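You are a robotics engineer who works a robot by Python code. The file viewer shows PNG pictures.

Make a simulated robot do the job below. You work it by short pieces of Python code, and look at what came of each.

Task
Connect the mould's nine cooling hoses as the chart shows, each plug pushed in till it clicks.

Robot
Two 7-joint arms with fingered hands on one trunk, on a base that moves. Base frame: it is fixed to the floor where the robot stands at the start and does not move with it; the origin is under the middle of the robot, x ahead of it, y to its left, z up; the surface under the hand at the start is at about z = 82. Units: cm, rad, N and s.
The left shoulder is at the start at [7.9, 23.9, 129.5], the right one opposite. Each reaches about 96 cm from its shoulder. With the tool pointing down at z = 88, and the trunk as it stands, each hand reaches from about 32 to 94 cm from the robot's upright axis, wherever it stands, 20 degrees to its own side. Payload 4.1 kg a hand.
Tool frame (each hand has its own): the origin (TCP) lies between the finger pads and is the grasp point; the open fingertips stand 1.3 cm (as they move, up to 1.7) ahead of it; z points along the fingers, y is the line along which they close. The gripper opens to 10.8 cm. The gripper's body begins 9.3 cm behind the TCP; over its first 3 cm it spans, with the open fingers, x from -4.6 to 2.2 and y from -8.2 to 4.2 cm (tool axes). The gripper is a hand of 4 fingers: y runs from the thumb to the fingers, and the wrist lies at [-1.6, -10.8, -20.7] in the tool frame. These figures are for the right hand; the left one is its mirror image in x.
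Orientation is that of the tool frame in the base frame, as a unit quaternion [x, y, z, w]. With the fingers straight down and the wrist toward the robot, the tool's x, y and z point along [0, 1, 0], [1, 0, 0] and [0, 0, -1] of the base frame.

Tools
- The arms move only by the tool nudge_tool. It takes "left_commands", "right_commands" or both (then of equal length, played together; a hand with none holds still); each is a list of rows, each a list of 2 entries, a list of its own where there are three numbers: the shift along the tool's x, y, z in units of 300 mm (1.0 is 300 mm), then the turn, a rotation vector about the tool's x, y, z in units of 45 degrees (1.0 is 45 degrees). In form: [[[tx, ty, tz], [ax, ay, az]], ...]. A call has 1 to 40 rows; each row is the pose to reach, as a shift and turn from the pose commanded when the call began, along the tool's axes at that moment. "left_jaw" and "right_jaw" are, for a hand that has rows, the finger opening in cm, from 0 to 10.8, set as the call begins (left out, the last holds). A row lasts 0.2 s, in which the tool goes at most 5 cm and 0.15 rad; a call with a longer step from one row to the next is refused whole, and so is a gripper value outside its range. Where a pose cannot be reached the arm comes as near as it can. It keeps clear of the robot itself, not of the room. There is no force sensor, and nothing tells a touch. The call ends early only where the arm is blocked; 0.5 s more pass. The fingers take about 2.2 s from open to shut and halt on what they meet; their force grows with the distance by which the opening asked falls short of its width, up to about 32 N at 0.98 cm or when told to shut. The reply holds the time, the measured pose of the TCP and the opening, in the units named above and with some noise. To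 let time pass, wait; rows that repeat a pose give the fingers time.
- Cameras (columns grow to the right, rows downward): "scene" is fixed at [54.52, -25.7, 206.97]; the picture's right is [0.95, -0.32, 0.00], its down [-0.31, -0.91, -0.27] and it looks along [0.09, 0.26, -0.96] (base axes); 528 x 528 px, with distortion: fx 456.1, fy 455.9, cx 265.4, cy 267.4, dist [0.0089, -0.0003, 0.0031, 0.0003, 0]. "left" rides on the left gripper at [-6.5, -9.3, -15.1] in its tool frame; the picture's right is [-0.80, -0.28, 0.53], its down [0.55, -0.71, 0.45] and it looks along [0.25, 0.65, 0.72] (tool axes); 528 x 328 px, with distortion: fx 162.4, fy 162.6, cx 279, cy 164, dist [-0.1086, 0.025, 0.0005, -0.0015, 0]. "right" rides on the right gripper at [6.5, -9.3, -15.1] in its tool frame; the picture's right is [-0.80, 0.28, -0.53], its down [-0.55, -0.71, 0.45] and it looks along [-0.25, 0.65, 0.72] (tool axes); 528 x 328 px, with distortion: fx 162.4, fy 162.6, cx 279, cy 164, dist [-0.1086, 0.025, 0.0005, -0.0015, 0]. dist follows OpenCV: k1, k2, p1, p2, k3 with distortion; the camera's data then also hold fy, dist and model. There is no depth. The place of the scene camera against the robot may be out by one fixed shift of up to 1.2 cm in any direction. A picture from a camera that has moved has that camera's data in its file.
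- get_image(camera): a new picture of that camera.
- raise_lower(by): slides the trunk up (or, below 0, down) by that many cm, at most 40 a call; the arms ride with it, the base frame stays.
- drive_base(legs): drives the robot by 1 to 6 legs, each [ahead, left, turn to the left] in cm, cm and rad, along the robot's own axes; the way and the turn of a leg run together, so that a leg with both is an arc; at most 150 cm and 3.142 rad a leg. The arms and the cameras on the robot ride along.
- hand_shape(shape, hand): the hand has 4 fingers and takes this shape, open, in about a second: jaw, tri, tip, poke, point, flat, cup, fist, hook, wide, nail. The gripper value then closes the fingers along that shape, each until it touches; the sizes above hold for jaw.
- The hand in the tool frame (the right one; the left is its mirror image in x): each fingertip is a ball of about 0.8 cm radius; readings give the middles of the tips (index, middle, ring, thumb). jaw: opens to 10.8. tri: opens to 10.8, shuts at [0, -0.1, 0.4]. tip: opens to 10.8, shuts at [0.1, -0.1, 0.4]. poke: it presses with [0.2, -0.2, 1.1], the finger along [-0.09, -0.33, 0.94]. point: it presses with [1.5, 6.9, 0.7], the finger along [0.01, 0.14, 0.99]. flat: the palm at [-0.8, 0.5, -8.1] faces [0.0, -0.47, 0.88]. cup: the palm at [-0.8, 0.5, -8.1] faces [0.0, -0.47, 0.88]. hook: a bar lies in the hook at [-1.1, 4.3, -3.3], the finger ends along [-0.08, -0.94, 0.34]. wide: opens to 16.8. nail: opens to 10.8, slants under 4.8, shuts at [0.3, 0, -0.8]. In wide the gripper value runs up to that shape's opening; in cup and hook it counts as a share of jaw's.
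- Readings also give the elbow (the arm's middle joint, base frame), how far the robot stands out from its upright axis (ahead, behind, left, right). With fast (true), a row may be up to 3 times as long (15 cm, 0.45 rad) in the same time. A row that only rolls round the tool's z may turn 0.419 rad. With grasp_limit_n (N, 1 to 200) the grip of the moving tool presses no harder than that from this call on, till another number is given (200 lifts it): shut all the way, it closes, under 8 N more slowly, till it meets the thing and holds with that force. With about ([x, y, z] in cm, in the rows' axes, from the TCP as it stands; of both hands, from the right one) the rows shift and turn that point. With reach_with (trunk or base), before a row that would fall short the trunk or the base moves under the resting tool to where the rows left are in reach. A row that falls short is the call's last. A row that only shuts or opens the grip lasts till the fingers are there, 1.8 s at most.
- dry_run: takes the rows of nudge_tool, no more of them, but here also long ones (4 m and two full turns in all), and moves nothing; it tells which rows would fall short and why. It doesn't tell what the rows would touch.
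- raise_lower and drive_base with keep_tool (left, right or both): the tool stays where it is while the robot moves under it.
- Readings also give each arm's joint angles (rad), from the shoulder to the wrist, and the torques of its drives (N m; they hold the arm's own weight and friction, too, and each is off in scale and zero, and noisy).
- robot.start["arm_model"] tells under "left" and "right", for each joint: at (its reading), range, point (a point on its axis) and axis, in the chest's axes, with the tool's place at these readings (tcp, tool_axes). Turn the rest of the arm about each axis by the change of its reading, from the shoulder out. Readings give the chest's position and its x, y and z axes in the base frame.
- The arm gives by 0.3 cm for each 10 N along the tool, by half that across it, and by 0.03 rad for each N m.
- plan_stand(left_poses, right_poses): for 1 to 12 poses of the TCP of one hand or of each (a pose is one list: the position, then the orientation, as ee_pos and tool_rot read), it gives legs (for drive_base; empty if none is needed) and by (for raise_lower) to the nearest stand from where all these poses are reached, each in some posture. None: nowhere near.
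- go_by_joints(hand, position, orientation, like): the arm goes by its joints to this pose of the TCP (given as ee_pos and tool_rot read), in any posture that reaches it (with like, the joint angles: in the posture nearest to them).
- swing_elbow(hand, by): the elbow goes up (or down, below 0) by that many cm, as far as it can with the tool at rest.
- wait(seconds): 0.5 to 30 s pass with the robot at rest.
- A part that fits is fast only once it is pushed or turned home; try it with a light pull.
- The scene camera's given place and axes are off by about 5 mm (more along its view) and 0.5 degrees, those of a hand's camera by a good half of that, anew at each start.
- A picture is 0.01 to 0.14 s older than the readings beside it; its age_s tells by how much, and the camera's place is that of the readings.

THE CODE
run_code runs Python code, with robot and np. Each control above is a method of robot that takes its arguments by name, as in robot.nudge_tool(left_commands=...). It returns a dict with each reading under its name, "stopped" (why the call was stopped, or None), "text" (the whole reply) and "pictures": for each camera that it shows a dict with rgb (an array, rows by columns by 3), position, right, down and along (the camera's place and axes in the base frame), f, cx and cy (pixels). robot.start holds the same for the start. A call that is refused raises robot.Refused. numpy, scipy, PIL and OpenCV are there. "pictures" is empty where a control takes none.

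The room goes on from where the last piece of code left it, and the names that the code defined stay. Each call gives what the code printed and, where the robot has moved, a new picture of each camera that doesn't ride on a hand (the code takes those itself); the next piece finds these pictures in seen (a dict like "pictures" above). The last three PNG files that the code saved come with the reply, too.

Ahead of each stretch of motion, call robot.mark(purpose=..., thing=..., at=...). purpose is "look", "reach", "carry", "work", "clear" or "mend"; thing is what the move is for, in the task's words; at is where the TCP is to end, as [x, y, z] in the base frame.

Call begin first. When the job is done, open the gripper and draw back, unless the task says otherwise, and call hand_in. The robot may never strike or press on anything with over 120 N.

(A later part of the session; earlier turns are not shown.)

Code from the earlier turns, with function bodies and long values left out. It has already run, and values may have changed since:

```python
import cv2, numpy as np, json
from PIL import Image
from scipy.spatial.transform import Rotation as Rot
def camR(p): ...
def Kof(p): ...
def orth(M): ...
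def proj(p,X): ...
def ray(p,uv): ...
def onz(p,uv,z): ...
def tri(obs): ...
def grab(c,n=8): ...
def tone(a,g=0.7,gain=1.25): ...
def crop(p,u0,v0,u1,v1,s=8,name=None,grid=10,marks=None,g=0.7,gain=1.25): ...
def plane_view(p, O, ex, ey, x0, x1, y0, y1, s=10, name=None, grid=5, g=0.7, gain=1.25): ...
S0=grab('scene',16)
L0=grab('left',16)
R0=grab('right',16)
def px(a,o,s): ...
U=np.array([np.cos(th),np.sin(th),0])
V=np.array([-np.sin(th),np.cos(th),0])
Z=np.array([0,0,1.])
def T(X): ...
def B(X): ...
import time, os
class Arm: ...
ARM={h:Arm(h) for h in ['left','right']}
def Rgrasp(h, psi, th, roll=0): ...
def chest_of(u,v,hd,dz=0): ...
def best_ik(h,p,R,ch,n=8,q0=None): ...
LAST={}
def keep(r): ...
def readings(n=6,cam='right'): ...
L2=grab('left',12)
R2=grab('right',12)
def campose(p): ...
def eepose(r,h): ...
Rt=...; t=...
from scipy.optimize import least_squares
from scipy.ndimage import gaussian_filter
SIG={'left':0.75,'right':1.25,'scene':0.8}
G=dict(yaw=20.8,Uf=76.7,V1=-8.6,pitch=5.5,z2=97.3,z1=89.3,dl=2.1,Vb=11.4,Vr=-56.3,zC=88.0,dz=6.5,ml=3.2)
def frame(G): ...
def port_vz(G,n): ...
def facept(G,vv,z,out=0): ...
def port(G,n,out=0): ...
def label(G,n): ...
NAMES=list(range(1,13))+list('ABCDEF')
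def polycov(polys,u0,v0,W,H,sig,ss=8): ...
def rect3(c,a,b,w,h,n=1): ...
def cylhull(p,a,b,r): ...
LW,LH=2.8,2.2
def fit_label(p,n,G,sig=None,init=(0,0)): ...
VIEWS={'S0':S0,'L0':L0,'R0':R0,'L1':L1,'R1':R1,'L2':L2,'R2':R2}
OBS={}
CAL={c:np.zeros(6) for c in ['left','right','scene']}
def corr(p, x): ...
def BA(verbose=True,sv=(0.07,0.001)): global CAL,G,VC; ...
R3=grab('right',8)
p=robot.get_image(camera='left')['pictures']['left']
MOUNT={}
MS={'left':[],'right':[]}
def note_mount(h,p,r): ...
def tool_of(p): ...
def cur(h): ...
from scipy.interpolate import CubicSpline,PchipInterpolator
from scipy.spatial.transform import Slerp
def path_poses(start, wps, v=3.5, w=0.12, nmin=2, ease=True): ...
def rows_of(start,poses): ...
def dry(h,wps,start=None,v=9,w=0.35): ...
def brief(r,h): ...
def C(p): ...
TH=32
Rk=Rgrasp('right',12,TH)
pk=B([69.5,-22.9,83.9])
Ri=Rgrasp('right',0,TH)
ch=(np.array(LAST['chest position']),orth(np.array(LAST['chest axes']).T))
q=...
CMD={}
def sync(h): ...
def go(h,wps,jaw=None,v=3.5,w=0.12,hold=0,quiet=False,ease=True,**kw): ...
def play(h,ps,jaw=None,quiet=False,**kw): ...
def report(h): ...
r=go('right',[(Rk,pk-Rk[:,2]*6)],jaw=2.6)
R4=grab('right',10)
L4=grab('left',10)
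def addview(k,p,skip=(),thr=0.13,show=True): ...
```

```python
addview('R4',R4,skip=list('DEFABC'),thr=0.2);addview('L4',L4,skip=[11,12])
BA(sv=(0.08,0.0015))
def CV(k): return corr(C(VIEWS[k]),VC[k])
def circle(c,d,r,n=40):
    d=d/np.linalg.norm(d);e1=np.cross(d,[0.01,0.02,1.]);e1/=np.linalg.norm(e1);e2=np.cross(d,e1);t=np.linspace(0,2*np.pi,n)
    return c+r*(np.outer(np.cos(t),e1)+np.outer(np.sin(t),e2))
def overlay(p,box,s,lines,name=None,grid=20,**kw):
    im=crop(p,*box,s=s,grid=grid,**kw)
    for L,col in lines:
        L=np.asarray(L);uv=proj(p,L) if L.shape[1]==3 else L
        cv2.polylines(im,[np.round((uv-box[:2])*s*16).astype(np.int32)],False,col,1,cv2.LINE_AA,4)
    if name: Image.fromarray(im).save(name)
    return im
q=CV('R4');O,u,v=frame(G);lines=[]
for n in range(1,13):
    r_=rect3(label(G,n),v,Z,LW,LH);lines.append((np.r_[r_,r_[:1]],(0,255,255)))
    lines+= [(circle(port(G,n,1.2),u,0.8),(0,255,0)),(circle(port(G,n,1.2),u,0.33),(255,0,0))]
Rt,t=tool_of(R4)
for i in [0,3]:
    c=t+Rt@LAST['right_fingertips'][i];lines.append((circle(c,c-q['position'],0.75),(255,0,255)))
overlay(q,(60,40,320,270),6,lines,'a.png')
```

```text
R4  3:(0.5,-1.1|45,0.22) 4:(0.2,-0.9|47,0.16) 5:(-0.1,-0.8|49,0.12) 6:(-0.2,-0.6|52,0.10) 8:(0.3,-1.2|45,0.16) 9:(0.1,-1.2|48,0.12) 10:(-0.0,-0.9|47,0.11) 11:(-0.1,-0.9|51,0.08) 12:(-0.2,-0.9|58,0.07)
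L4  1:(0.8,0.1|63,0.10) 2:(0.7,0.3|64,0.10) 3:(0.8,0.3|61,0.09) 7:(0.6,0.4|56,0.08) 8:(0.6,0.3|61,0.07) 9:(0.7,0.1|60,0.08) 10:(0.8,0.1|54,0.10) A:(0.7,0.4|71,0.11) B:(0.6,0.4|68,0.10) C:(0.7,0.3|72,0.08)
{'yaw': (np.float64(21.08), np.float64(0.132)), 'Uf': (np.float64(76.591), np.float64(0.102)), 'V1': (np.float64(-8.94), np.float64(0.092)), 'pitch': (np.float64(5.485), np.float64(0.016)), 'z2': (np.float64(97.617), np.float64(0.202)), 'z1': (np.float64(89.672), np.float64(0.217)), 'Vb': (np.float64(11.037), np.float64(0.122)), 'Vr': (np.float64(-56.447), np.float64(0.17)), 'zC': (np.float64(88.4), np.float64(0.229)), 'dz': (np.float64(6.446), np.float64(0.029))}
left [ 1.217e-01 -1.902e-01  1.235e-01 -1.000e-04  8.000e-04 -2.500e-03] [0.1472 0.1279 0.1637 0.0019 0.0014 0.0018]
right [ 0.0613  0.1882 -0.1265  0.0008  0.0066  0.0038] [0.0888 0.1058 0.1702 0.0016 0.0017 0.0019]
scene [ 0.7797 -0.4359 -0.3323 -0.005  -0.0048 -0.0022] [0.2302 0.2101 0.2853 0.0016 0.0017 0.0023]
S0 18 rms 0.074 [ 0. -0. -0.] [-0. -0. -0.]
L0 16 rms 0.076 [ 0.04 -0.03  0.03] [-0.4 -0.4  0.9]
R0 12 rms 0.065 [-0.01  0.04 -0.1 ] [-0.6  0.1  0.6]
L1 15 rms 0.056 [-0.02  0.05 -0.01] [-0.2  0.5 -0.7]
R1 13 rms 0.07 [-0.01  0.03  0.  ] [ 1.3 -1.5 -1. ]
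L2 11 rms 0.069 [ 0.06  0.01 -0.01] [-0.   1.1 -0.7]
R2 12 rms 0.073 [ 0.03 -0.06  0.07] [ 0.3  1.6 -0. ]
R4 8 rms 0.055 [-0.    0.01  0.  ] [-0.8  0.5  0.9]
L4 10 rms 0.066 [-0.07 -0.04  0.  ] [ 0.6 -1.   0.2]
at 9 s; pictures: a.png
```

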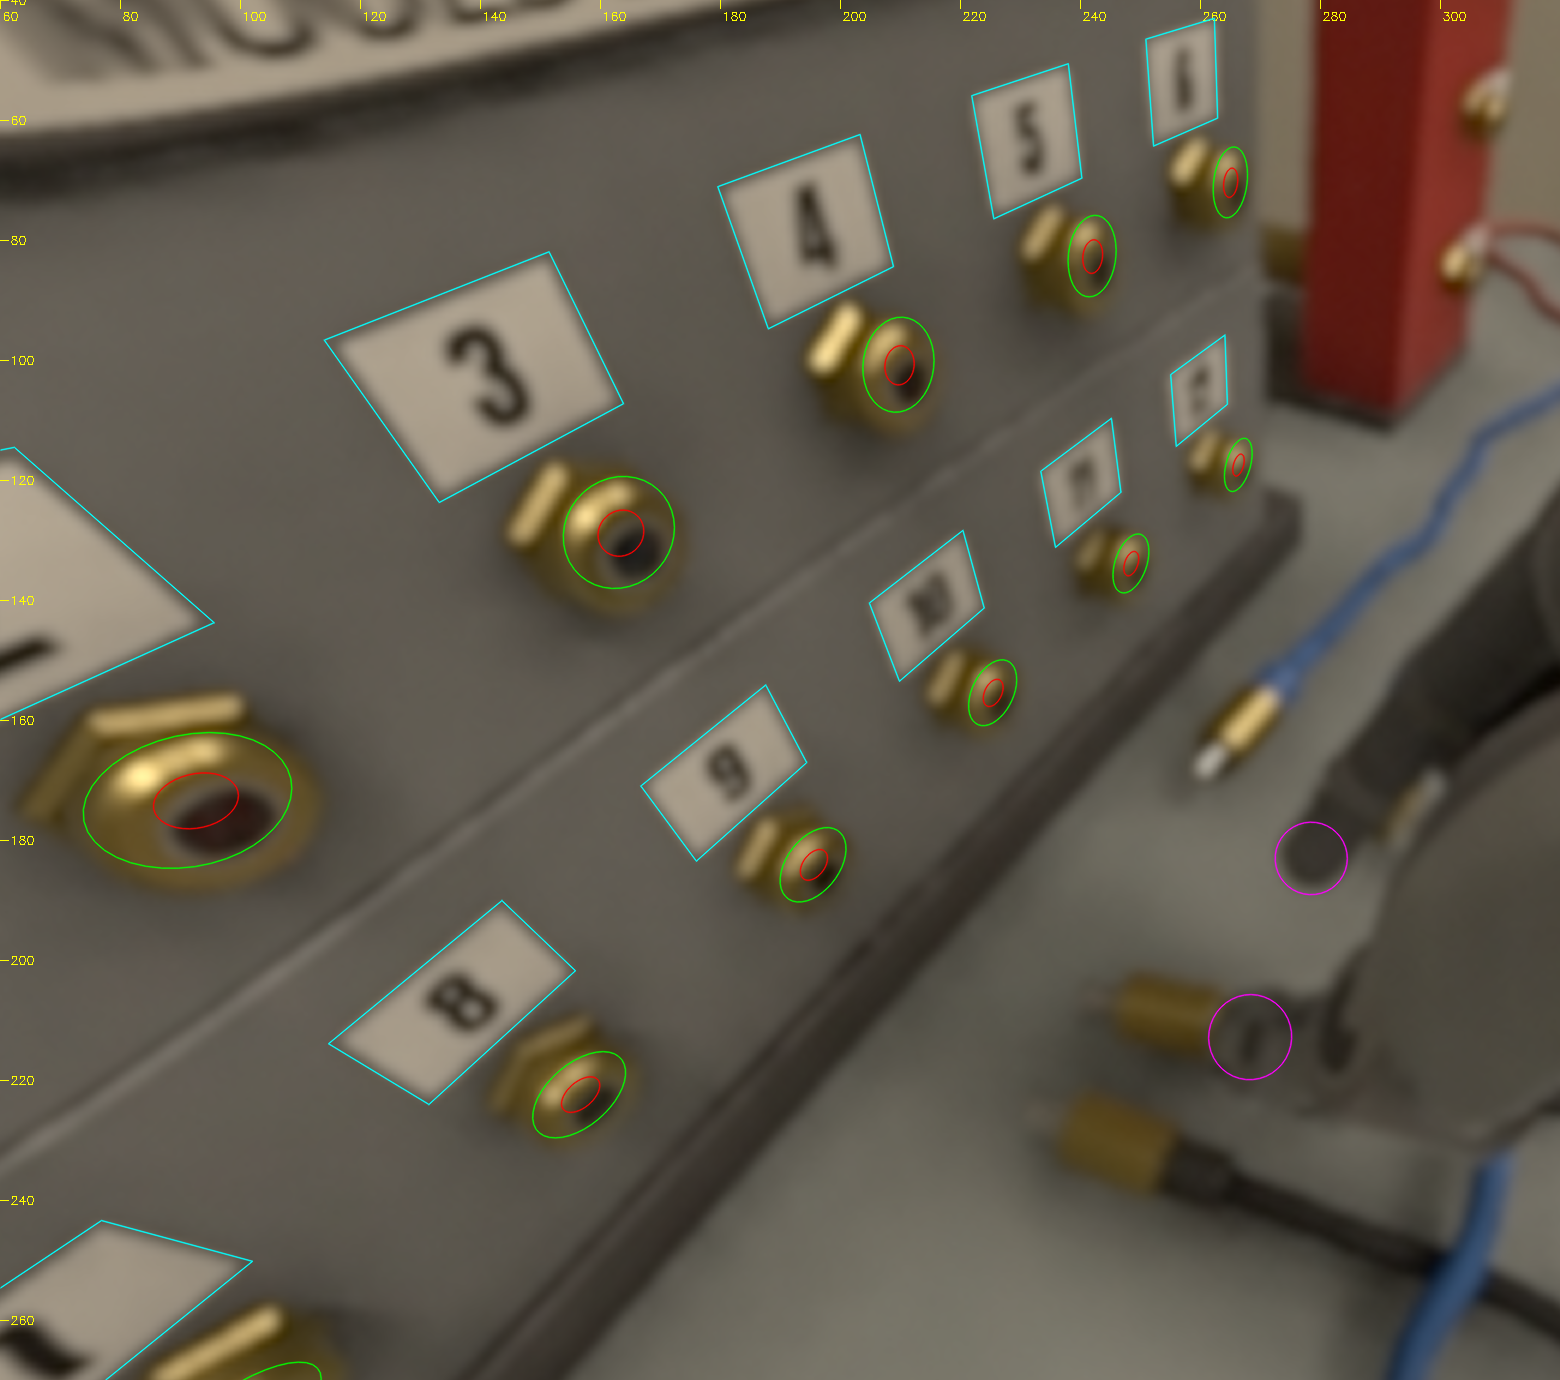

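```python
bo={2:(222,820),3:(635,552),4:(908,381),5:(1099,269),8:(592,1108),9:(822,875),10:(999,700)}
def f(x): return np.concatenate([proj(q,port(G,n,x[0])+v*x[1]+Z*x[2])-px(a,(60,40),6) for n,a in bo.items()])
s=least_squares(f,[1.2,0,0]);print(s.x,s.fun.round(2))
PB,PR,PN,PNR,PT,PTR=2.4,0.8,1.2,0.3,1.2,0.55   # body length, radius; nipple; boot
def dirv(psi,el=0):
    a,b=np.radians([psi,el]);return (U*np.cos(a)+V*np.sin(a))*np.cos(b)+Z*np.sin(b)
def plug_lines(p,c,d):
    cl=lambda h:np.r_[h,h[:1]]
    return [(cl(cylhull(p,c-d*PB/2,c+d*PB/2,PR)),(0,255,0)),(cl(cylhull(p,c+d*PB/2,c+d*(PB/2+PN),PNR)),(255,0,0)),(cl(cylhull(p,c-d*(PB/2+PT),c-d*PB/2,PTR)),(0,255,255))]
def yel(a): return (a[...,0]+a[...,1])/2-a[...,2]
def yimg(p,box):
    u0,v0,u1,v1=box;a=np.asarray(p['rgb'],float)[v0:v1,u0:u1]
    return a
# colour samples
print(R4['rgb'][208,254],R4['rgb'][190,240],R4['rgb'][230,246],R4['rgb'][236,260],R4['rgb'][205,243],R4['rgb'][195,300],R4['rgb'][160,220:226])
X,e=tri([(CV('R4'),px([748,834],(130,70),6)),(CV('L4'),px([343,478],(400,20),6)),(C(S0),px([372,997],[262,180],11))]);print(T(X),e);kb=X
X,e=tri([(CV('R4'),px([695,963],(130,70),6)),(CV('L4'),px([289,532],(400,20),6)),(C(S0),px([262,935],[262,180],11))]);print(T(X),e);ka=X
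ims=[]
for pp in [CV('R4'),CV('L4'),C(S0)]:
    uc=proj(pp,(ka+kb)/2);w_=30 if pp['cam']=='right' else 20
    ims.append(overlay(pp,(uc[0]-w_,uc[1]-w_,uc[0]+w_,uc[1]+w_),int(300/w_),plug_lines(pp,kb,dirv(12))+plug_lines(pp,ka,dirv(5)),grid=10)[:598,:598])
Image.fromarray(np.hstack(ims)).save('a.png')
```

```text
[ 1.34582206  0.01518218 -0.25397328] [-0.18  0.13 -0.09 -0.16  0.08 -0.03  0.    0.16  0.15 -0.5   0.11  0.05
  0.1   0.48]
[48.9 36.3 11.8] [53.  50.9 43.1] [45.7 33.3  9.4] [15.2 13.  10.6] [41.1 37.  29.5] [36.1 33.2 26.5] [[34.7 27.  10.8]
 [39.2 30.6 12.1]
 [43.5 34.2 13.8]
 [44.6 35.6 15.4]
 [42.6 34.4 16.5]
 [37.2 30.4 15.5]]
[ 69.80152354 -23.10399349  83.38422586] [array([-0.52, -0.36]), array([-0.73, -0.21]), array([-0.52,  0.71])]
[ 68.95970597 -19.93890362  83.26585965] [array([ 0.75, -0.21]), array([-0.45, -0.04]), array([-0.08, -0.06])]
at 9 s; pictures: a.png
```

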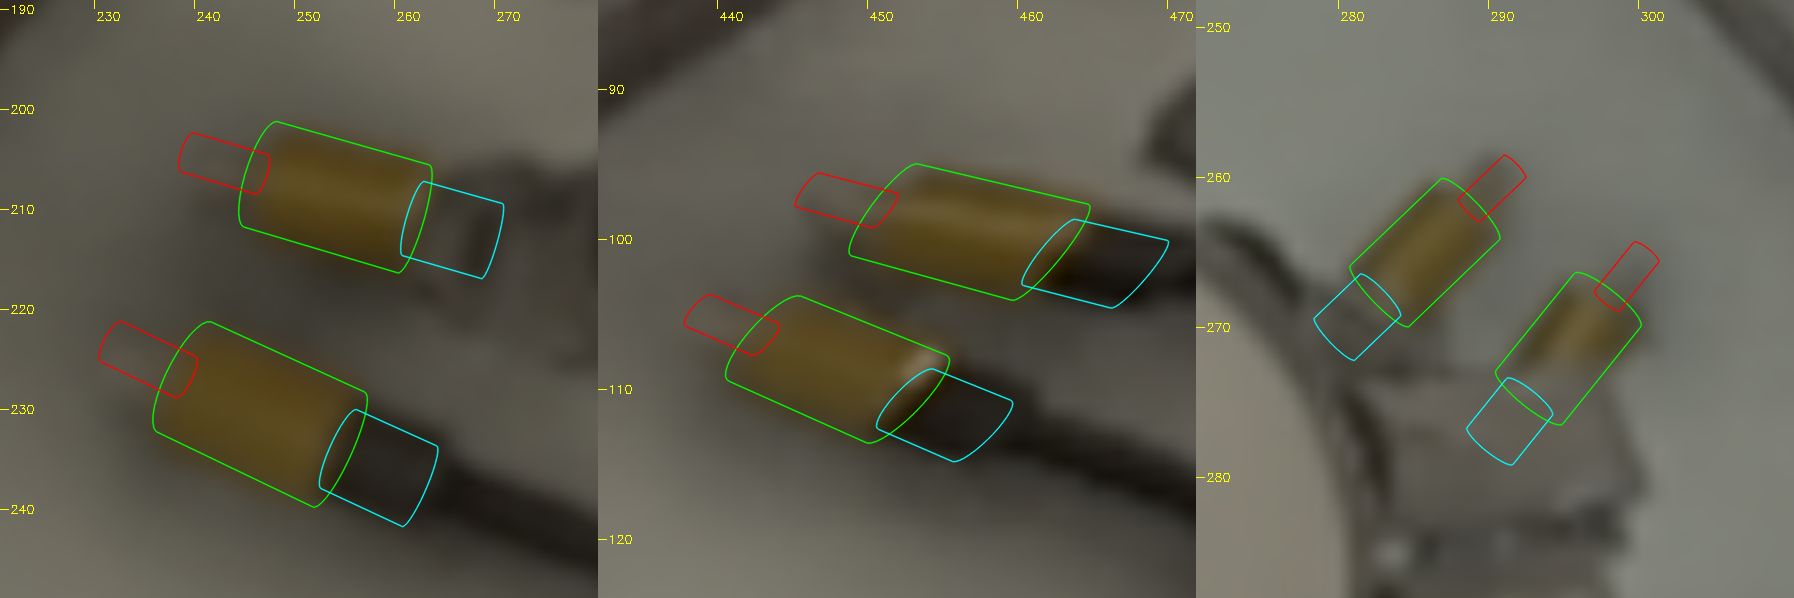

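```python
SO=1.35   # socket mouth stands this far out of the face
def bore(n,out=0): return port(G,n,SO+out)+(Z*-0.25 if isinstance(n,int) else 0)
KCH={'right':1.2,'left':1.15,'scene':1.12}
def chan(p):
    a=np.asarray(p['rgb'],float);return a[...,1]-KCH[p['cam']]*a[...,2]
def plug_basis(p,c,d,box,sig,occ=None,NS=6,pb=None,pr=None):
    pb=pb or PB;pr=pr or PR
    u0,v0,W,H=box;ss=6
    # ray-cast the finite cylinder
    key=(id(p),box)
    if key not in RC:
        gx,gy=np.meshgrid(u0-0.5+(np.arange(W*ss)+0.5)/ss,v0-0.5+(np.arange(H*ss)+0.5)/ss)
        if len(RC)>40: RC.clear()
        RC[key]=(ray(p,np.c_[gx.ravel(),gy.ravel()]),p)
    D=RC[key][0];o=p['position']-c
    def hit(a0,a1,r):
        oa=o@d;Da=D@d;op=o-oa*d;A=1-Da**2;Bq=D@op;Cq=op@op-r*r
        disc=Bq**2-A*Cq;sq=np.sqrt(np.maximum(disc,0));t0=(-Bq-sq)/A;t1=(-Bq+sq)/A
        Da=np.where(np.abs(Da)<1e-9,1e-9,Da);s0=(a0-oa)/Da;s1=(a1-oa)/Da
        lo=np.minimum(s0,s1);hi=np.maximum(s0,s1);tin=np.maximum(t0,lo);ok=(disc>0)&(tin<np.minimum(t1,hi))
        return np.where(ok,tin,np.inf),lo>t0
    tb,cap=hit(-pb/2,pb/2,pr);tt,_=hit(-pb/2-PT,-pb/2,PTR);tn,_=hit(pb/2,pb/2+PN,PNR)
    body=np.isfinite(tb)&(tb<=tt)&(tb<=tn);boot=np.isfinite(tt)&(tt<tb)
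    side=np.cross(d,o);side/=np.linalg.norm(side)
    lat=((o@side)+np.where(body,tb,0)*(D@side))/pr
    vis=1 if occ is None else occ
    out=[]
    for k in range(NS):
        ck=-1+2*k/(NS-1);out.append(body*(~cap)*np.maximum(0,1-np.abs(lat-ck)*(NS-1)/2))
    out+=[body*cap*1.0,boot*1.0]
    return np.stack([gaussian_filter(cv2.resize((m*vis).reshape(H*ss,W*ss).astype(np.float32),(W,H),interpolation=cv2.INTER_AREA),sig) for m in out],-1)
RC={}
def sphere_occ(p,box,spheres):
    u0,v0,W,H=box;ss=6
    gx,gy=np.meshgrid(u0-0.5+(np.arange(W*ss)+0.5)/ss,v0-0.5+(np.arange(H*ss)+0.5)/ss);D=ray(p,np.c_[gx.ravel(),gy.ravel()]);m=np.ones(len(D))
    for c,r in spheres:
        o=c-p['position'];m[(o@o-(D@o)**2)<r*r]=0
    return m
class PV:
    def __init__(s,p,c,d,spheres=(),grow=0.55,front=None,wt=1.0):
        s.p=p;s.sig=SIG[p['cam']];s.wt=wt
        h=cylhull(p,c-d*(PB/2+grow*0.8),c+d*(PB/2+(grow if front is None else front)),PR+grow)
        u0,v0=np.maximum(np.floor(h.min(0)-3).astype(int),0);u1,v1=np.minimum(np.ceil(h.max(0)+4).astype(int),p['rgb'].shape[1::-1])
        s.box=(int(u0),int(v0),int(u1-u0),int(v1-v0));s.y=chan(p)[v0:v1,u0:u1]
        s.w=np.clip(polycov([h],*s.box,0.8)*1.5,0,1)
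        if len(spheres):
            m=sphere_occ(p,s.box,spheres).reshape(s.box[3]*6,s.box[2]*6).astype(np.float32)
            m=gaussian_filter(cv2.resize(m,s.box[2:],interpolation=cv2.INTER_AREA),s.sig);s.w*=np.clip((m-0.75)*4,0,1)
        s.amp=max(np.percentile(s.y[s.w>0.5],85),8)
    def res(s,c,d,**kw):
        Bs=plug_basis(s.p,c,d,s.box,s.sig,**kw);A=np.concatenate([Bs,np.ones(Bs.shape[:2]+(1,))],-1);n=A.shape[-1]
        A=(A*s.w[...,None]).reshape(-1,n);y=(s.y*s.w).ravel()
        L=np.zeros((7,n))
        for k in range(5): L[k,k]=-1;L[k,k+1]=1
        L[:5]*=np.array([1.5,.25,.25,.25,1.5])[:,None]
        L[5,6]=0.3;L[5,:6]=-0.05;L[6,7]=0.03
        k=np.linalg.lstsq(np.r_[A,L],np.r_[y,np.zeros(7)],rcond=None)[0];s.k=k
        return np.r_[A@k-y,L@k]/(0.25*s.amp)*s.wt
def gn(res,x0,steps,it=6):
    x=np.array(x0,float);steps=np.array(steps,float)
    for i in range(it):
        r0=res(x);J=np.stack([(res(x+e)-res(x-e))/2 for e in np.diag(steps)],1)
        dx=-np.linalg.solve(J.T@J+1e-3*np.eye(len(x)),J.T@r0);dx/=max(1,np.abs(dx).max()/6);x=x+dx*steps
        if np.abs(dx).max()<0.05:break
    return x,np.sqrt(np.diag(np.linalg.inv(J.T@J+1e-9*np.eye(len(x)))))*steps
def fit_plug(ps,c0,psi0,el0=0,zprior=None,elsd=3,show='a.png',rounds=2,spheres=(),tol=0.06):
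    x=np.r_[T(c0),psi0,el0]
    for rd in range(rounds):
        pv=[PV(p,B(x[:3]),dirv(x[3],x[4]),spheres=spheres) for p in ps]
        def res(y):
            c=B(y[:3]);d=dirv(y[3],y[4]);R=[v_.res(c,d) for v_ in pv]
            R.append([(y[4]-el0)/elsd,(y[3]-psi0)/25]);R.append((y[:3]-T(c0))/1.5)
            if zprior: R.append([(y[2]-zprior[0])/zprior[1]])
            return np.concatenate(R)
        x,sd=gn(res,x,[0.06,0.06,0.06,2,2])
    print('plug',x.round(2),'sd',sd.round(2),'rms',[round(float(np.sqrt((v_.res(B(x[:3]),dirv(x[3],x[4]))**2).sum()/(v_.w**2).sum())),2) for v_ in pv])
    if show: show_plug(ps,B(x[:3]),dirv(x[3],x[4]),show)
    return B(x[:3]),x[3],x[4]
def show_plug(ps,c,d,name,extra=lambda p:[],half=4.2,S=480,ctr=None):
    ims=[]
    for pp in ps:
        cc=c if ctr is None else ctr
        uc=proj(pp,cc);w_=max(np.abs(proj(pp,circle(cc,cc-pp['position'],half))-uc).max(),10)
        a=np.asarray(pp['rgb'])[max(int(uc[1]-w_),0):int(uc[1]+w_),max(int(uc[0]-w_),0):int(uc[0]+w_)]
        gain=float(np.clip(215/np.percentile(a,98),1,3.5))
        im=overlay(pp,(uc[0]-w_,uc[1]-w_,uc[0]+w_,uc[1]+w_),(S+2)/(2*w_),plug_lines(pp,c,d)+extra(pp),grid=10,gain=gain,g=0.8);ims.append(im[:S,:S])
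    Image.fromarray(np.hstack(ims)).save(name)
t0=time.time()
q4,l4,s0=CV('R4'),CV('L4'),C(S0)
ka,pa,ea_=fit_plug([q4,l4,s0,CV('R2'),CV('L2')],ka,5,show='a.png')
kb,pb_,eb=fit_plug([q4,l4,CV('R2'),CV('L2')],kb,12,show='b.png')
print(time.time()-t0)
pv=[PV(p,ka,dirv(pa,ea_)) for p in [q4,l4,s0]]
x,sd=gn(lambda y:np.concatenate([v_.res(B(y[2:5]),dirv(pa,ea_),pb=y[0],pr=y[1]) for v_ in pv]),np.r_[PB,PR,T(ka)],[.06,.03,.06,.06,.06]);print(x,sd)
```

```text
plug [ 68.85 -19.92  83.31   7.84  -1.82] sd [0.03 0.02 0.05 1.   1.48] rms [0.16, 0.27, 0.3, 0.22, 0.28]
plug [ 69.59 -23.16  83.34  14.61  -3.29] sd [0.04 0.04 0.07 1.29 1.59] rms [0.18, 0.29, 0.24, 0.27]
3.721082925796509
[  2.37895405   0.83791144  68.86013287 -19.92098561  83.30757032] [0.04545493 0.02069309 0.03489066 0.03226751 0.08326301]
at 9 s; pictures: b.png
```

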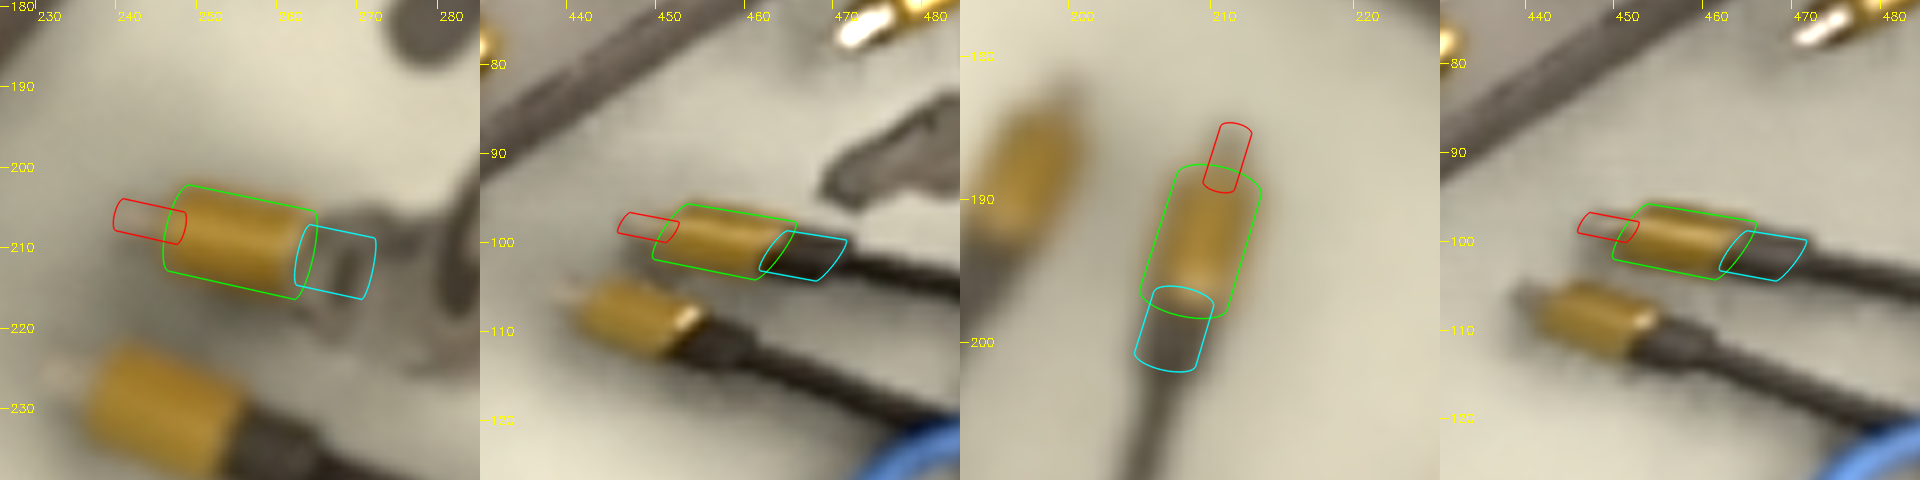

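```python
PR=0.82
def locate(p,skip=(),show=True,thr=0.25):
    # corrected view: mount calibration, then this picture's own labels
    q=C(p);x=np.zeros(6)
    if p['cam']!='scene':
        for rd in range(2):
            qq=corr(q,x);ob={}
            if rd==0: cand=[n for n in NAMES if n not in skip]
            for n in cand:
                lb=label(G,n);vv=qq['position']-lb
                if -vv@frame(G)[1]/np.linalg.norm(vv)<0.12 or (lb-qq['position'])@qq['along']<0.45*np.linalg.norm(vv): continue
                try:o=fit_label(qq,n,G)
                except Exception: o=None
                if o is not None and o[2]>35 and o[3]<thr and np.abs(o[1]).max()<3.0: ob[n]=o[0]
            cand=list(ob)
            if len(ob)<2: break
            LB=np.array([label(G,n) for n in ob]);UV=np.array(list(ob.values()))
            s=least_squares(lambda y:np.r_[(proj(corr(q,y),LB)-UV).ravel()/0.1,y/np.r_[[0.1]*3,[0.002]*3]],x,loss='cauchy',f_scale=2,x_scale=np.r_[[0.1]*3,[0.002]*3]);x=s.x
            e=np.linalg.norm(proj(corr(q,x),LB)-UV,axis=1);cand=[n for n,ee in zip(ob,e) if ee<0.8]
        else:
            if show: print(' ',p['cam'],'labels',{n:round(float(a),2) for n,a in zip(ob,e)},'corr',x[:3].round(2),(x[3:]*1000).round(1))
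            p['obs']={n:ob[n] for n,ee in zip(ob,e) if ee<0.4}
    out=corr(q,x)
    if p['cam']!='scene':
        Rc,c=campose(out);cx=CAL[p['cam']];Rn=Rc@cv2.Rodrigues(np.array(cx[3:],float))[0].T;cn=c-Rn@cx[:3]
        Rm,m=MOUNT[p['cam']];Rt=Rn@Rm.T;out['tool']=(Rt,cn-Rt@m);out['raw']=p
    return out
OFF={h:(np.eye(3),np.zeros(3)) for h in ['left','right']}
def snap(h,n=8,skip=(),off=True,show=True):
    p=grab(h,n)
    if h!='scene': note_mount(h,p,LAST)
    q=locate(p,skip,show)
    if h!='scene' and off:
        Rt,t=q['tool'];OFF[h]=(Rt@CMD[h][0].T,t-CMD[h][1])
        if show: print('  off',T(OFF[h][1]).round(2),(T(Rot.from_matrix(OFF[h][0]).as_rotvec())*1000).round(1))
    return q
def cmd(h,R,p): return (OFF[h][0].T@R,p-OFF[h][1])
PIN=np.array([0,-0.06,0.4])
def grasp_pose(h,c,psi,th=TH,back=0.15,side=0,dz=0.05):
    R=Rgrasp(h,psi,th);return R,c-dirv(psi)*back+Z*dz-R@PIN+R[:,1]*side
q4=snap('right',skip=list('ABCDEF'))
Rg,pg=grasp_pose('right',kb,13.5,side=0.3,dz=0.08)
robot.mark(purpose='reach',thing='plug of the black hose for socket 11',at=pg.round(1).tolist())
r=go('right',[cmd('right',Rg,pg-Rg[:,2]*2.5),cmd('right',Rg,pg)],jaw=2.25,v=1.5)
q5=snap('right',skip=list('ABCDEF'),off=False);l5=snap('left',skip=[11,12,6,5],off=False)
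print('true TCP - aim',T(q5['tool'][1]-pg))
def tips(h,view,r=None):
    Rt,t=view['tool'];r=r or LAST;return [t+Rt@r[h+'_fingertips'][i] for i in [0,3]]
tp=tips('right',q5);print([T(a).round(2) for a in tp])
show_plug([q5,l5],kb,dirv(14),'a.png',extra=lambda p:[(circle(c,c-p['position'],0.75),(255,0,255)) for c in tp],S=700)
```

```text
right labels {3: 0.07, 4: 0.07, 5: 0.05, 6: 0.07, 8: 0.05, 9: 0.07, 10: 0.07, 11: 0.05, 12: 0.09} corr [-0.01 -0.   -0.01] [-1.3  1.1  0.8]
  off [0.07 0.04 0.21] [ 3.6  0.9 -3. ]
NOTE ["right joints allow a turn about the tool's z of: [4.363, -1.396]"]
right t 10.8 T [ 69.13 -23.71  83.58] err [-0.14 -0.11  0.06] [-0.12 -0.04  0.  ] [ 3.  7. -2.] w 1.94 tips [-0.03, 1.9, 0.38] [-0.09, -1.84, 0.25] 
  q [1.47, 0.34, -1.64, 1.38, -2.3, 1.64, -0.16] tau [21.44, 5.87, 7.31, -0.31, -0.38, 0.28, -0.04] chest z 119.36
code11:24: RuntimeWarning: invalid value encountered in cast
  cv2.fillConvexPoly(m,np.round(pts).astype(np.int32),255,cv2.LINE_8,4)
  right labels {10: 0.02, 11: 0.06, 12: 0.05} corr [-0.22  0.01 -0.08] [ 0.9 -0.4 -0.5]
  left labels {1: 0.18, 2: 0.04, 3: 0.03, 7: 0.18, 8: 0.12, 9: 0.08, 10: 0.07, 'A': 0.02, 'B': 0.05, 'C': 0.09} corr [-0.07 -0.06 -0.01] [ 0.4 -1.3  0.4]
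true TCP - aim [-0.02721284  0.01752656 -0.10966417]
[array([ 69.91, -25.38,  83.31]), array([ 68.92, -21.77,  83.39])]
at 11 s; pictures: scene, a.png
```

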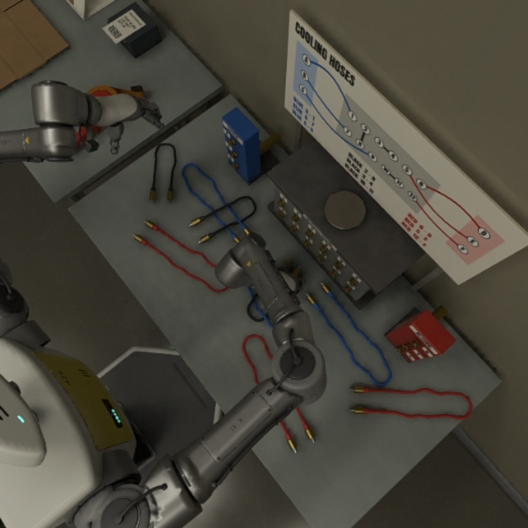

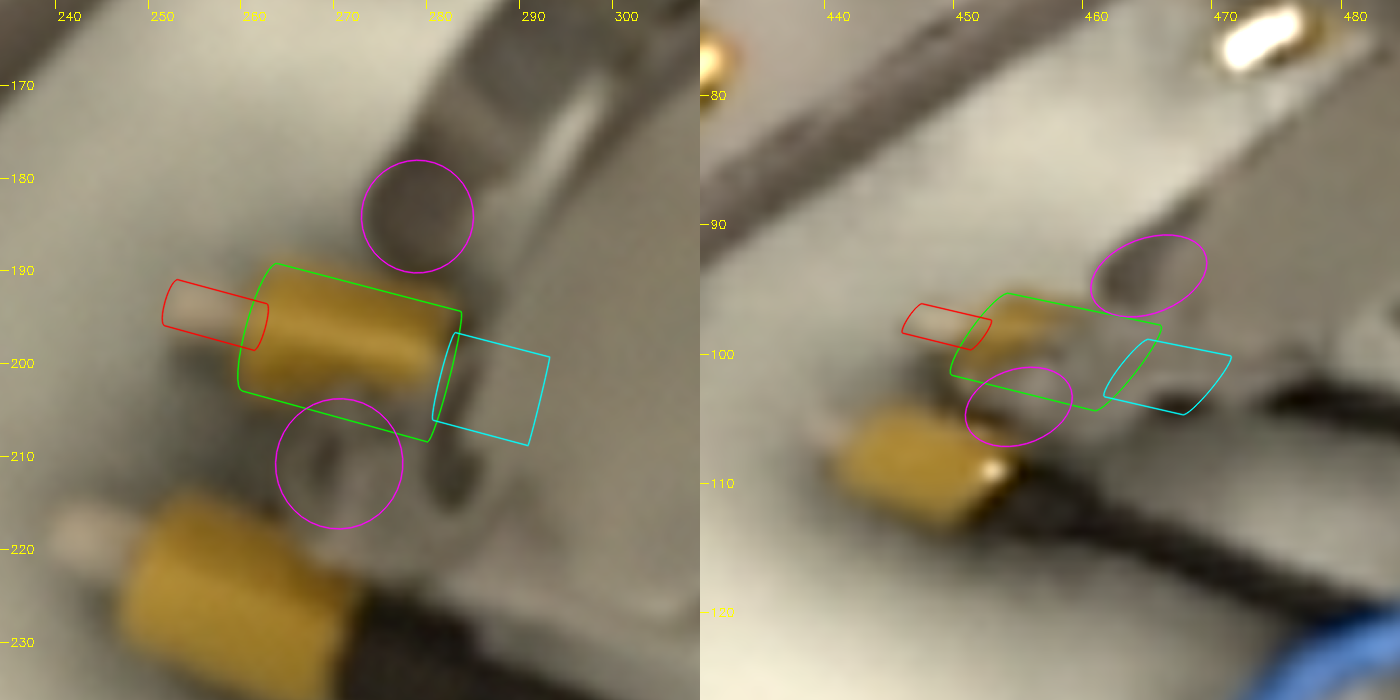

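```python
Rc_,pc_=CMD['right']
r=play('right',[(Rc_,pc_-Rc_[:,1]*0.15),(Rc_,pc_-Rc_[:,1]*0.3),(Rc_,pc_-Rc_[:,1]*0.3)],jaw=0,grasp_limit_n=20)
q6=snap('right',skip=list('ABCDEF'),off=False);l6=snap('left',skip=[11,12,6,5],off=False,show=False)
tp=tips('right',q6);print([T(a).round(2) for a in tp])
show_plug([q6,l6],kb,dirv(14),'a.png',extra=lambda p:[(circle(c,c-p['position'],0.75),(255,0,255)) for c in tp],S=600)
```

```text
NOTE ["right joints allow a turn about the tool's z of: [4.363, -1.396]"]
right t 12.0 T [ 69.06 -23.37  83.59] err [-0.19 -0.07  0.17] [-0.05  0.01 -0.1 ] [ 3.  5. -1.] w 1.21 tips [0.16, 1.32, 0.4] [-0.05, -1.3, 0.32] 
  q [1.47, 0.33, -1.64, 1.38, -2.3, 1.64, -0.16] tau [20.59, 4.81, 7.27, -0.59, -0.35, 0.31, -0.07] chest z 119.36
  right labels {9: 0.06, 10: 0.06, 11: 0.07, 12: 0.06} corr [-0.25 -0.04  0.03] [-0.4 -0.4  0.6]
[array([ 69.91, -24.5 ,  83.4 ]), array([ 69.08, -22.01,  83.36])]
at 12 s; pictures: scene, a.png
```

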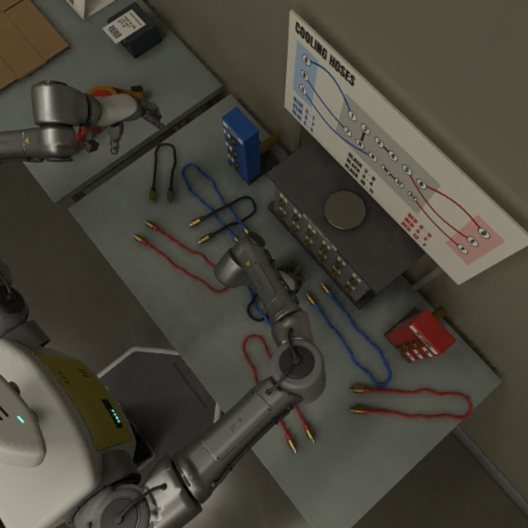

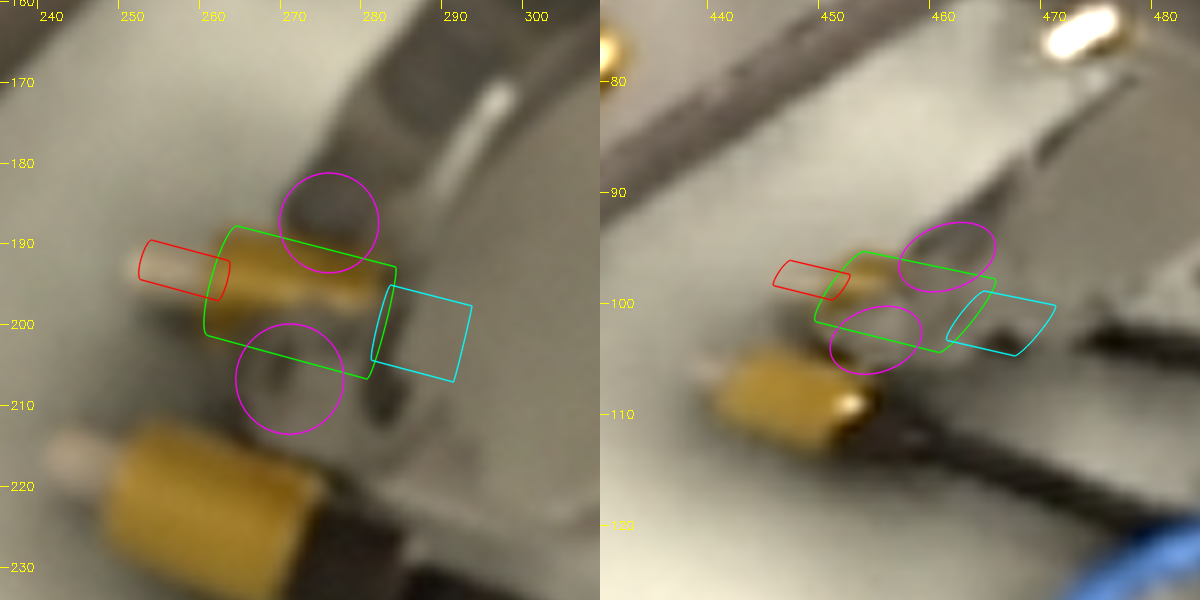

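```python
PN=1.3
def psi_face(): return G['yaw']-20.8
def inhand_guess(h,r=None,th=TH):
    r=r or LAST;a,b=np.array(r[h+'_fingertips'][0]),np.array(r[h+'_fingertips'][3]);n=(a-b)/np.linalg.norm(a-b)
    d=np.array([np.cos(np.radians(th))*(1 if h=='right' else -1),0,np.sin(np.radians(th))]);d-=n*(d@n);d/=np.linalg.norm(d)
    return (a+b)/2+d*0.15,d
def align(a,b):
    ax=np.cross(a,b);s_=np.linalg.norm(ax)
    return np.eye(3) if s_<1e-9 else Rot.from_rotvec(ax/s_*np.arctan2(s_,a@b)).as_matrix()
def ins_pose(h,n,gap,ih,roll=0,th=TH,dv=0,dz=0):
    # true tool pose with the nipple's tip 'gap' short of the socket's mouth
    O,u,v=frame(G);R=Rgrasp(h,psi_face(),th,roll);R=align(R@ih[1],u)@R
    return R,bore(n,gap+PN+PB/2)+v*dv+Z*dz-R@ih[0]
ih=inhand_guess('right');print(ih)
Ri,pi_=ins_pose('right',11,1.2,ih)
robot.mark(purpose='carry',thing='black hose plug to socket 11',at=ins_pose('right',11,-PN,ih)[1].round(1).tolist())
Rc_,pc_=CMD['right']
r=go('right',[(Rc_,pc_+Z*2.5),cmd('right',Ri,pi_-U*1.5+V*1.5-Z*0.3),cmd('right',Ri,pi_)],v=1.6)
q7=snap('right',skip=list('ABC'));l7=snap('left',skip=[5,6],off=False);s7=snap('scene')
Rt,t=q7['tool'];tp=tips('right',q7)
def sock_lines(n): 
    u=frame(G)[1];return [(circle(bore(n),u,0.34),(255,255,0)),(circle(bore(n),u,0.85),(255,255,0))]
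show_plug([q7,l7,s7],t+Rt@ih[0],Rt@ih[1],'a.png',extra=lambda p:[(circle(c,c-p['position'],0.75),(255,0,255)) for c in tp]+sock_lines(11),S=620,ctr=bore(11,2))
crop(q7,100,20,480,328,s=3,name='b.png',grid=20)
```

```text
(array([ 0.1816488, -0.0025752,  0.4393848]), array([ 0.8443253 , -0.08383469,  0.52923202]))
NOTE ["right joints allow a turn about the tool's z of: [4.014, -1.745]"]
right t 14.7 T [ 71.08 -31.02  89.51] err [-0.01 -0.08  0.05] [-0.1  -0.13 -0.  ] [3. 5. 2.] w 0.03 tips [0.26, 0.49, 0.38] [0.15, -0.48, 0.3] 
  q [1.57, 0.45, -1.64, 1.35, -2.09, 1.75, -0.07] tau [22.56, 5.98, 7.5, -1.41, -0.1, 0.48, -0.2] chest z 118.46
  right labels {5: 0.19, 6: 0.15, 10: 0.07, 11: 0.29, 12: 0.5, 'D': 0.05, 'E': 0.15, 'F': 0.37} corr [-0.01  0.11 -0.07] [ 4.3 -1.2  1. ]
  off [-0.   -0.02  0.06] [-0.8  2.1  2.6]
  left labels {1: 0.15, 2: 0.09, 3: 0.11, 7: 0.23, 8: 0.15, 9: 0.08, 10: 0.06, 11: 0.11, 'A': 0.05, 'B': 0.05, 'C': 0.07} corr [-0.02 -0.08 -0.08] [-0.2 -2.7  0.7]
at 15 s; pictures: scene, a.png, b.png
```

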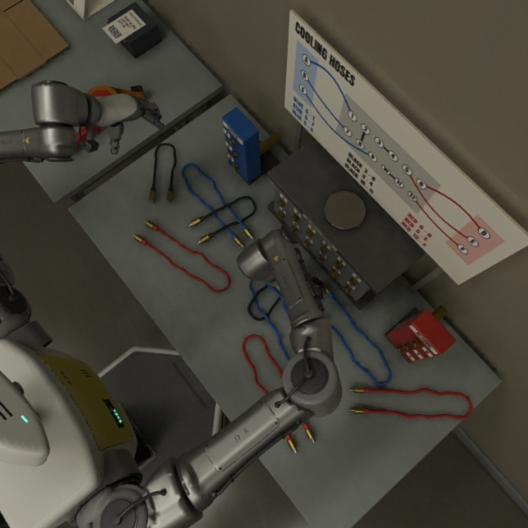

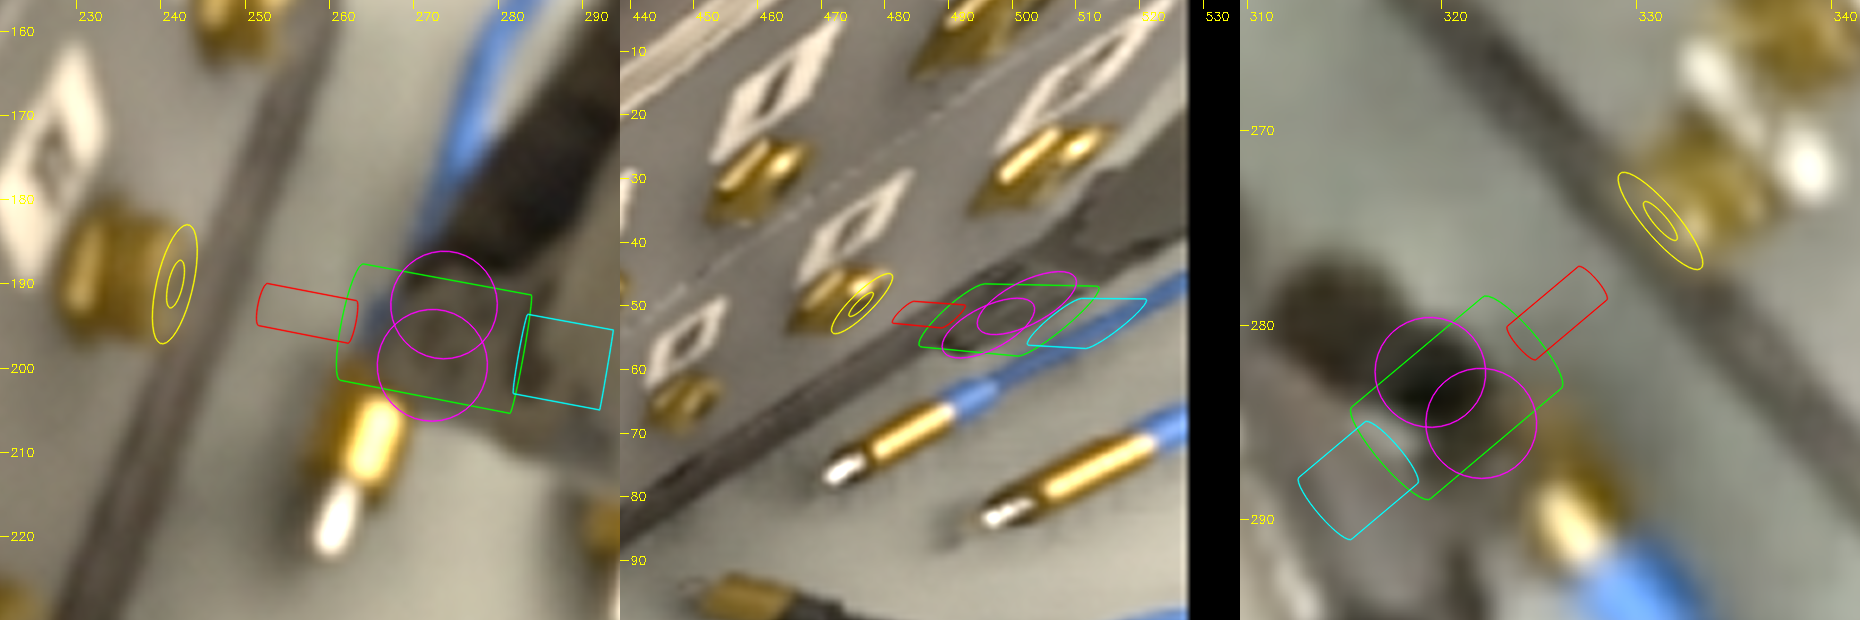

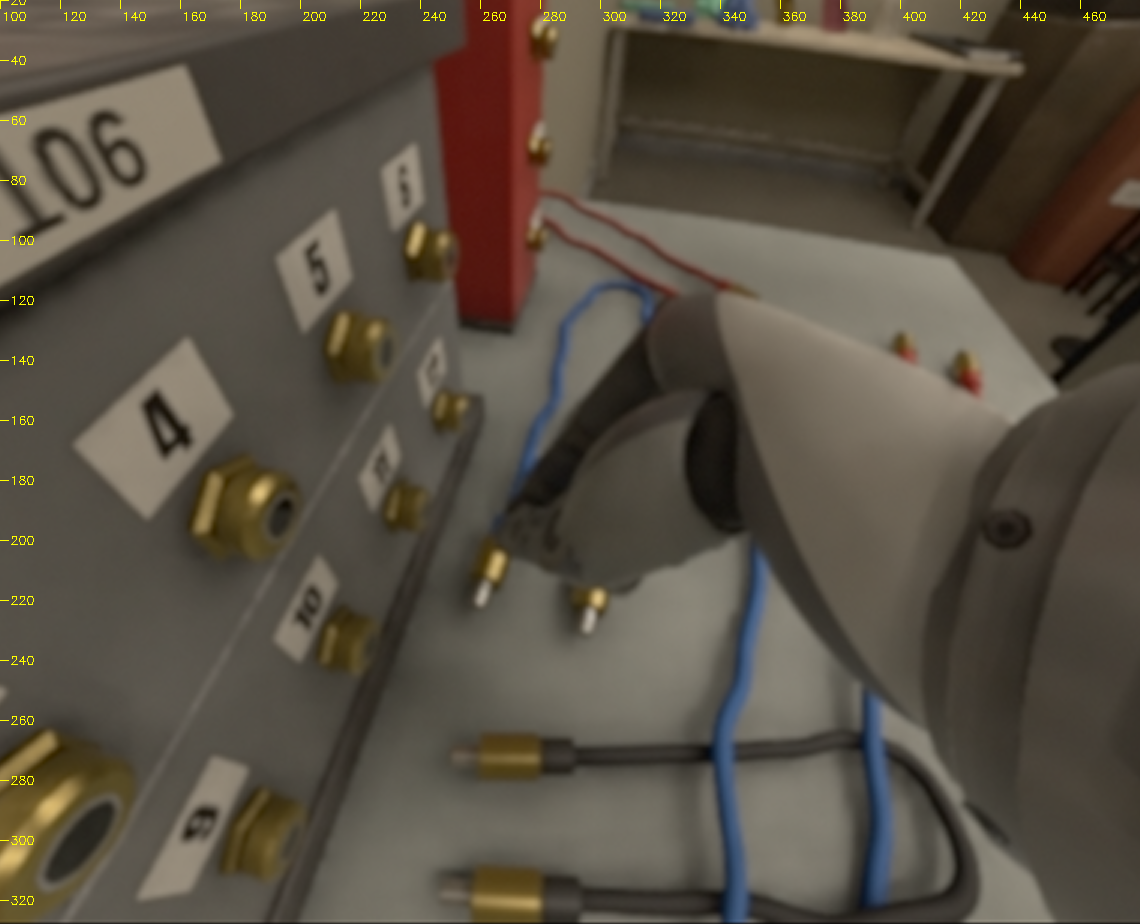

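```python
c0=onz(q7,px([512,757],(100,20),3),83.32);print(T(c0))
kb2,pb2,eb2=fit_plug([q7,l7],c0,5,zprior=(83.32,0.15),show=None)
ka2,pa2,ea2=fit_plug([q7,l7],ka,5,zprior=(83.32,0.15),show=None)
def top(p,u0=45,u1=80,v0=-50,v1=0,s=18,z=83.2,**kw): return plane_view(p,[0,0,z],-V,U,-v1,-v0,u0,u1,s=s,**kw)
Image.fromarray(np.hstack([top(CV('R2'),v0=-40,v1=-10,s=22,gain=1.6),top(q7,v0=-40,v1=-10,s=22,gain=2)])).save('a.png')
crop(q6,235,165,315,225,s=14,name='b.png',gain=3.5,g=0.8)
```

```text
[ 70.11694268 -24.07289937  83.32      ]
plug [ 70.23 -24.09  83.29  12.     0.51] sd [0.02 0.02 0.05 0.98 1.81] rms [0.19, 0.25]
plug [ 69.24 -19.74  83.24   9.27  -0.97] sd [0.02 0.02 0.05 0.84 1.78] rms [0.2, 0.24]
at 15 s; pictures: a.png, b.png
```

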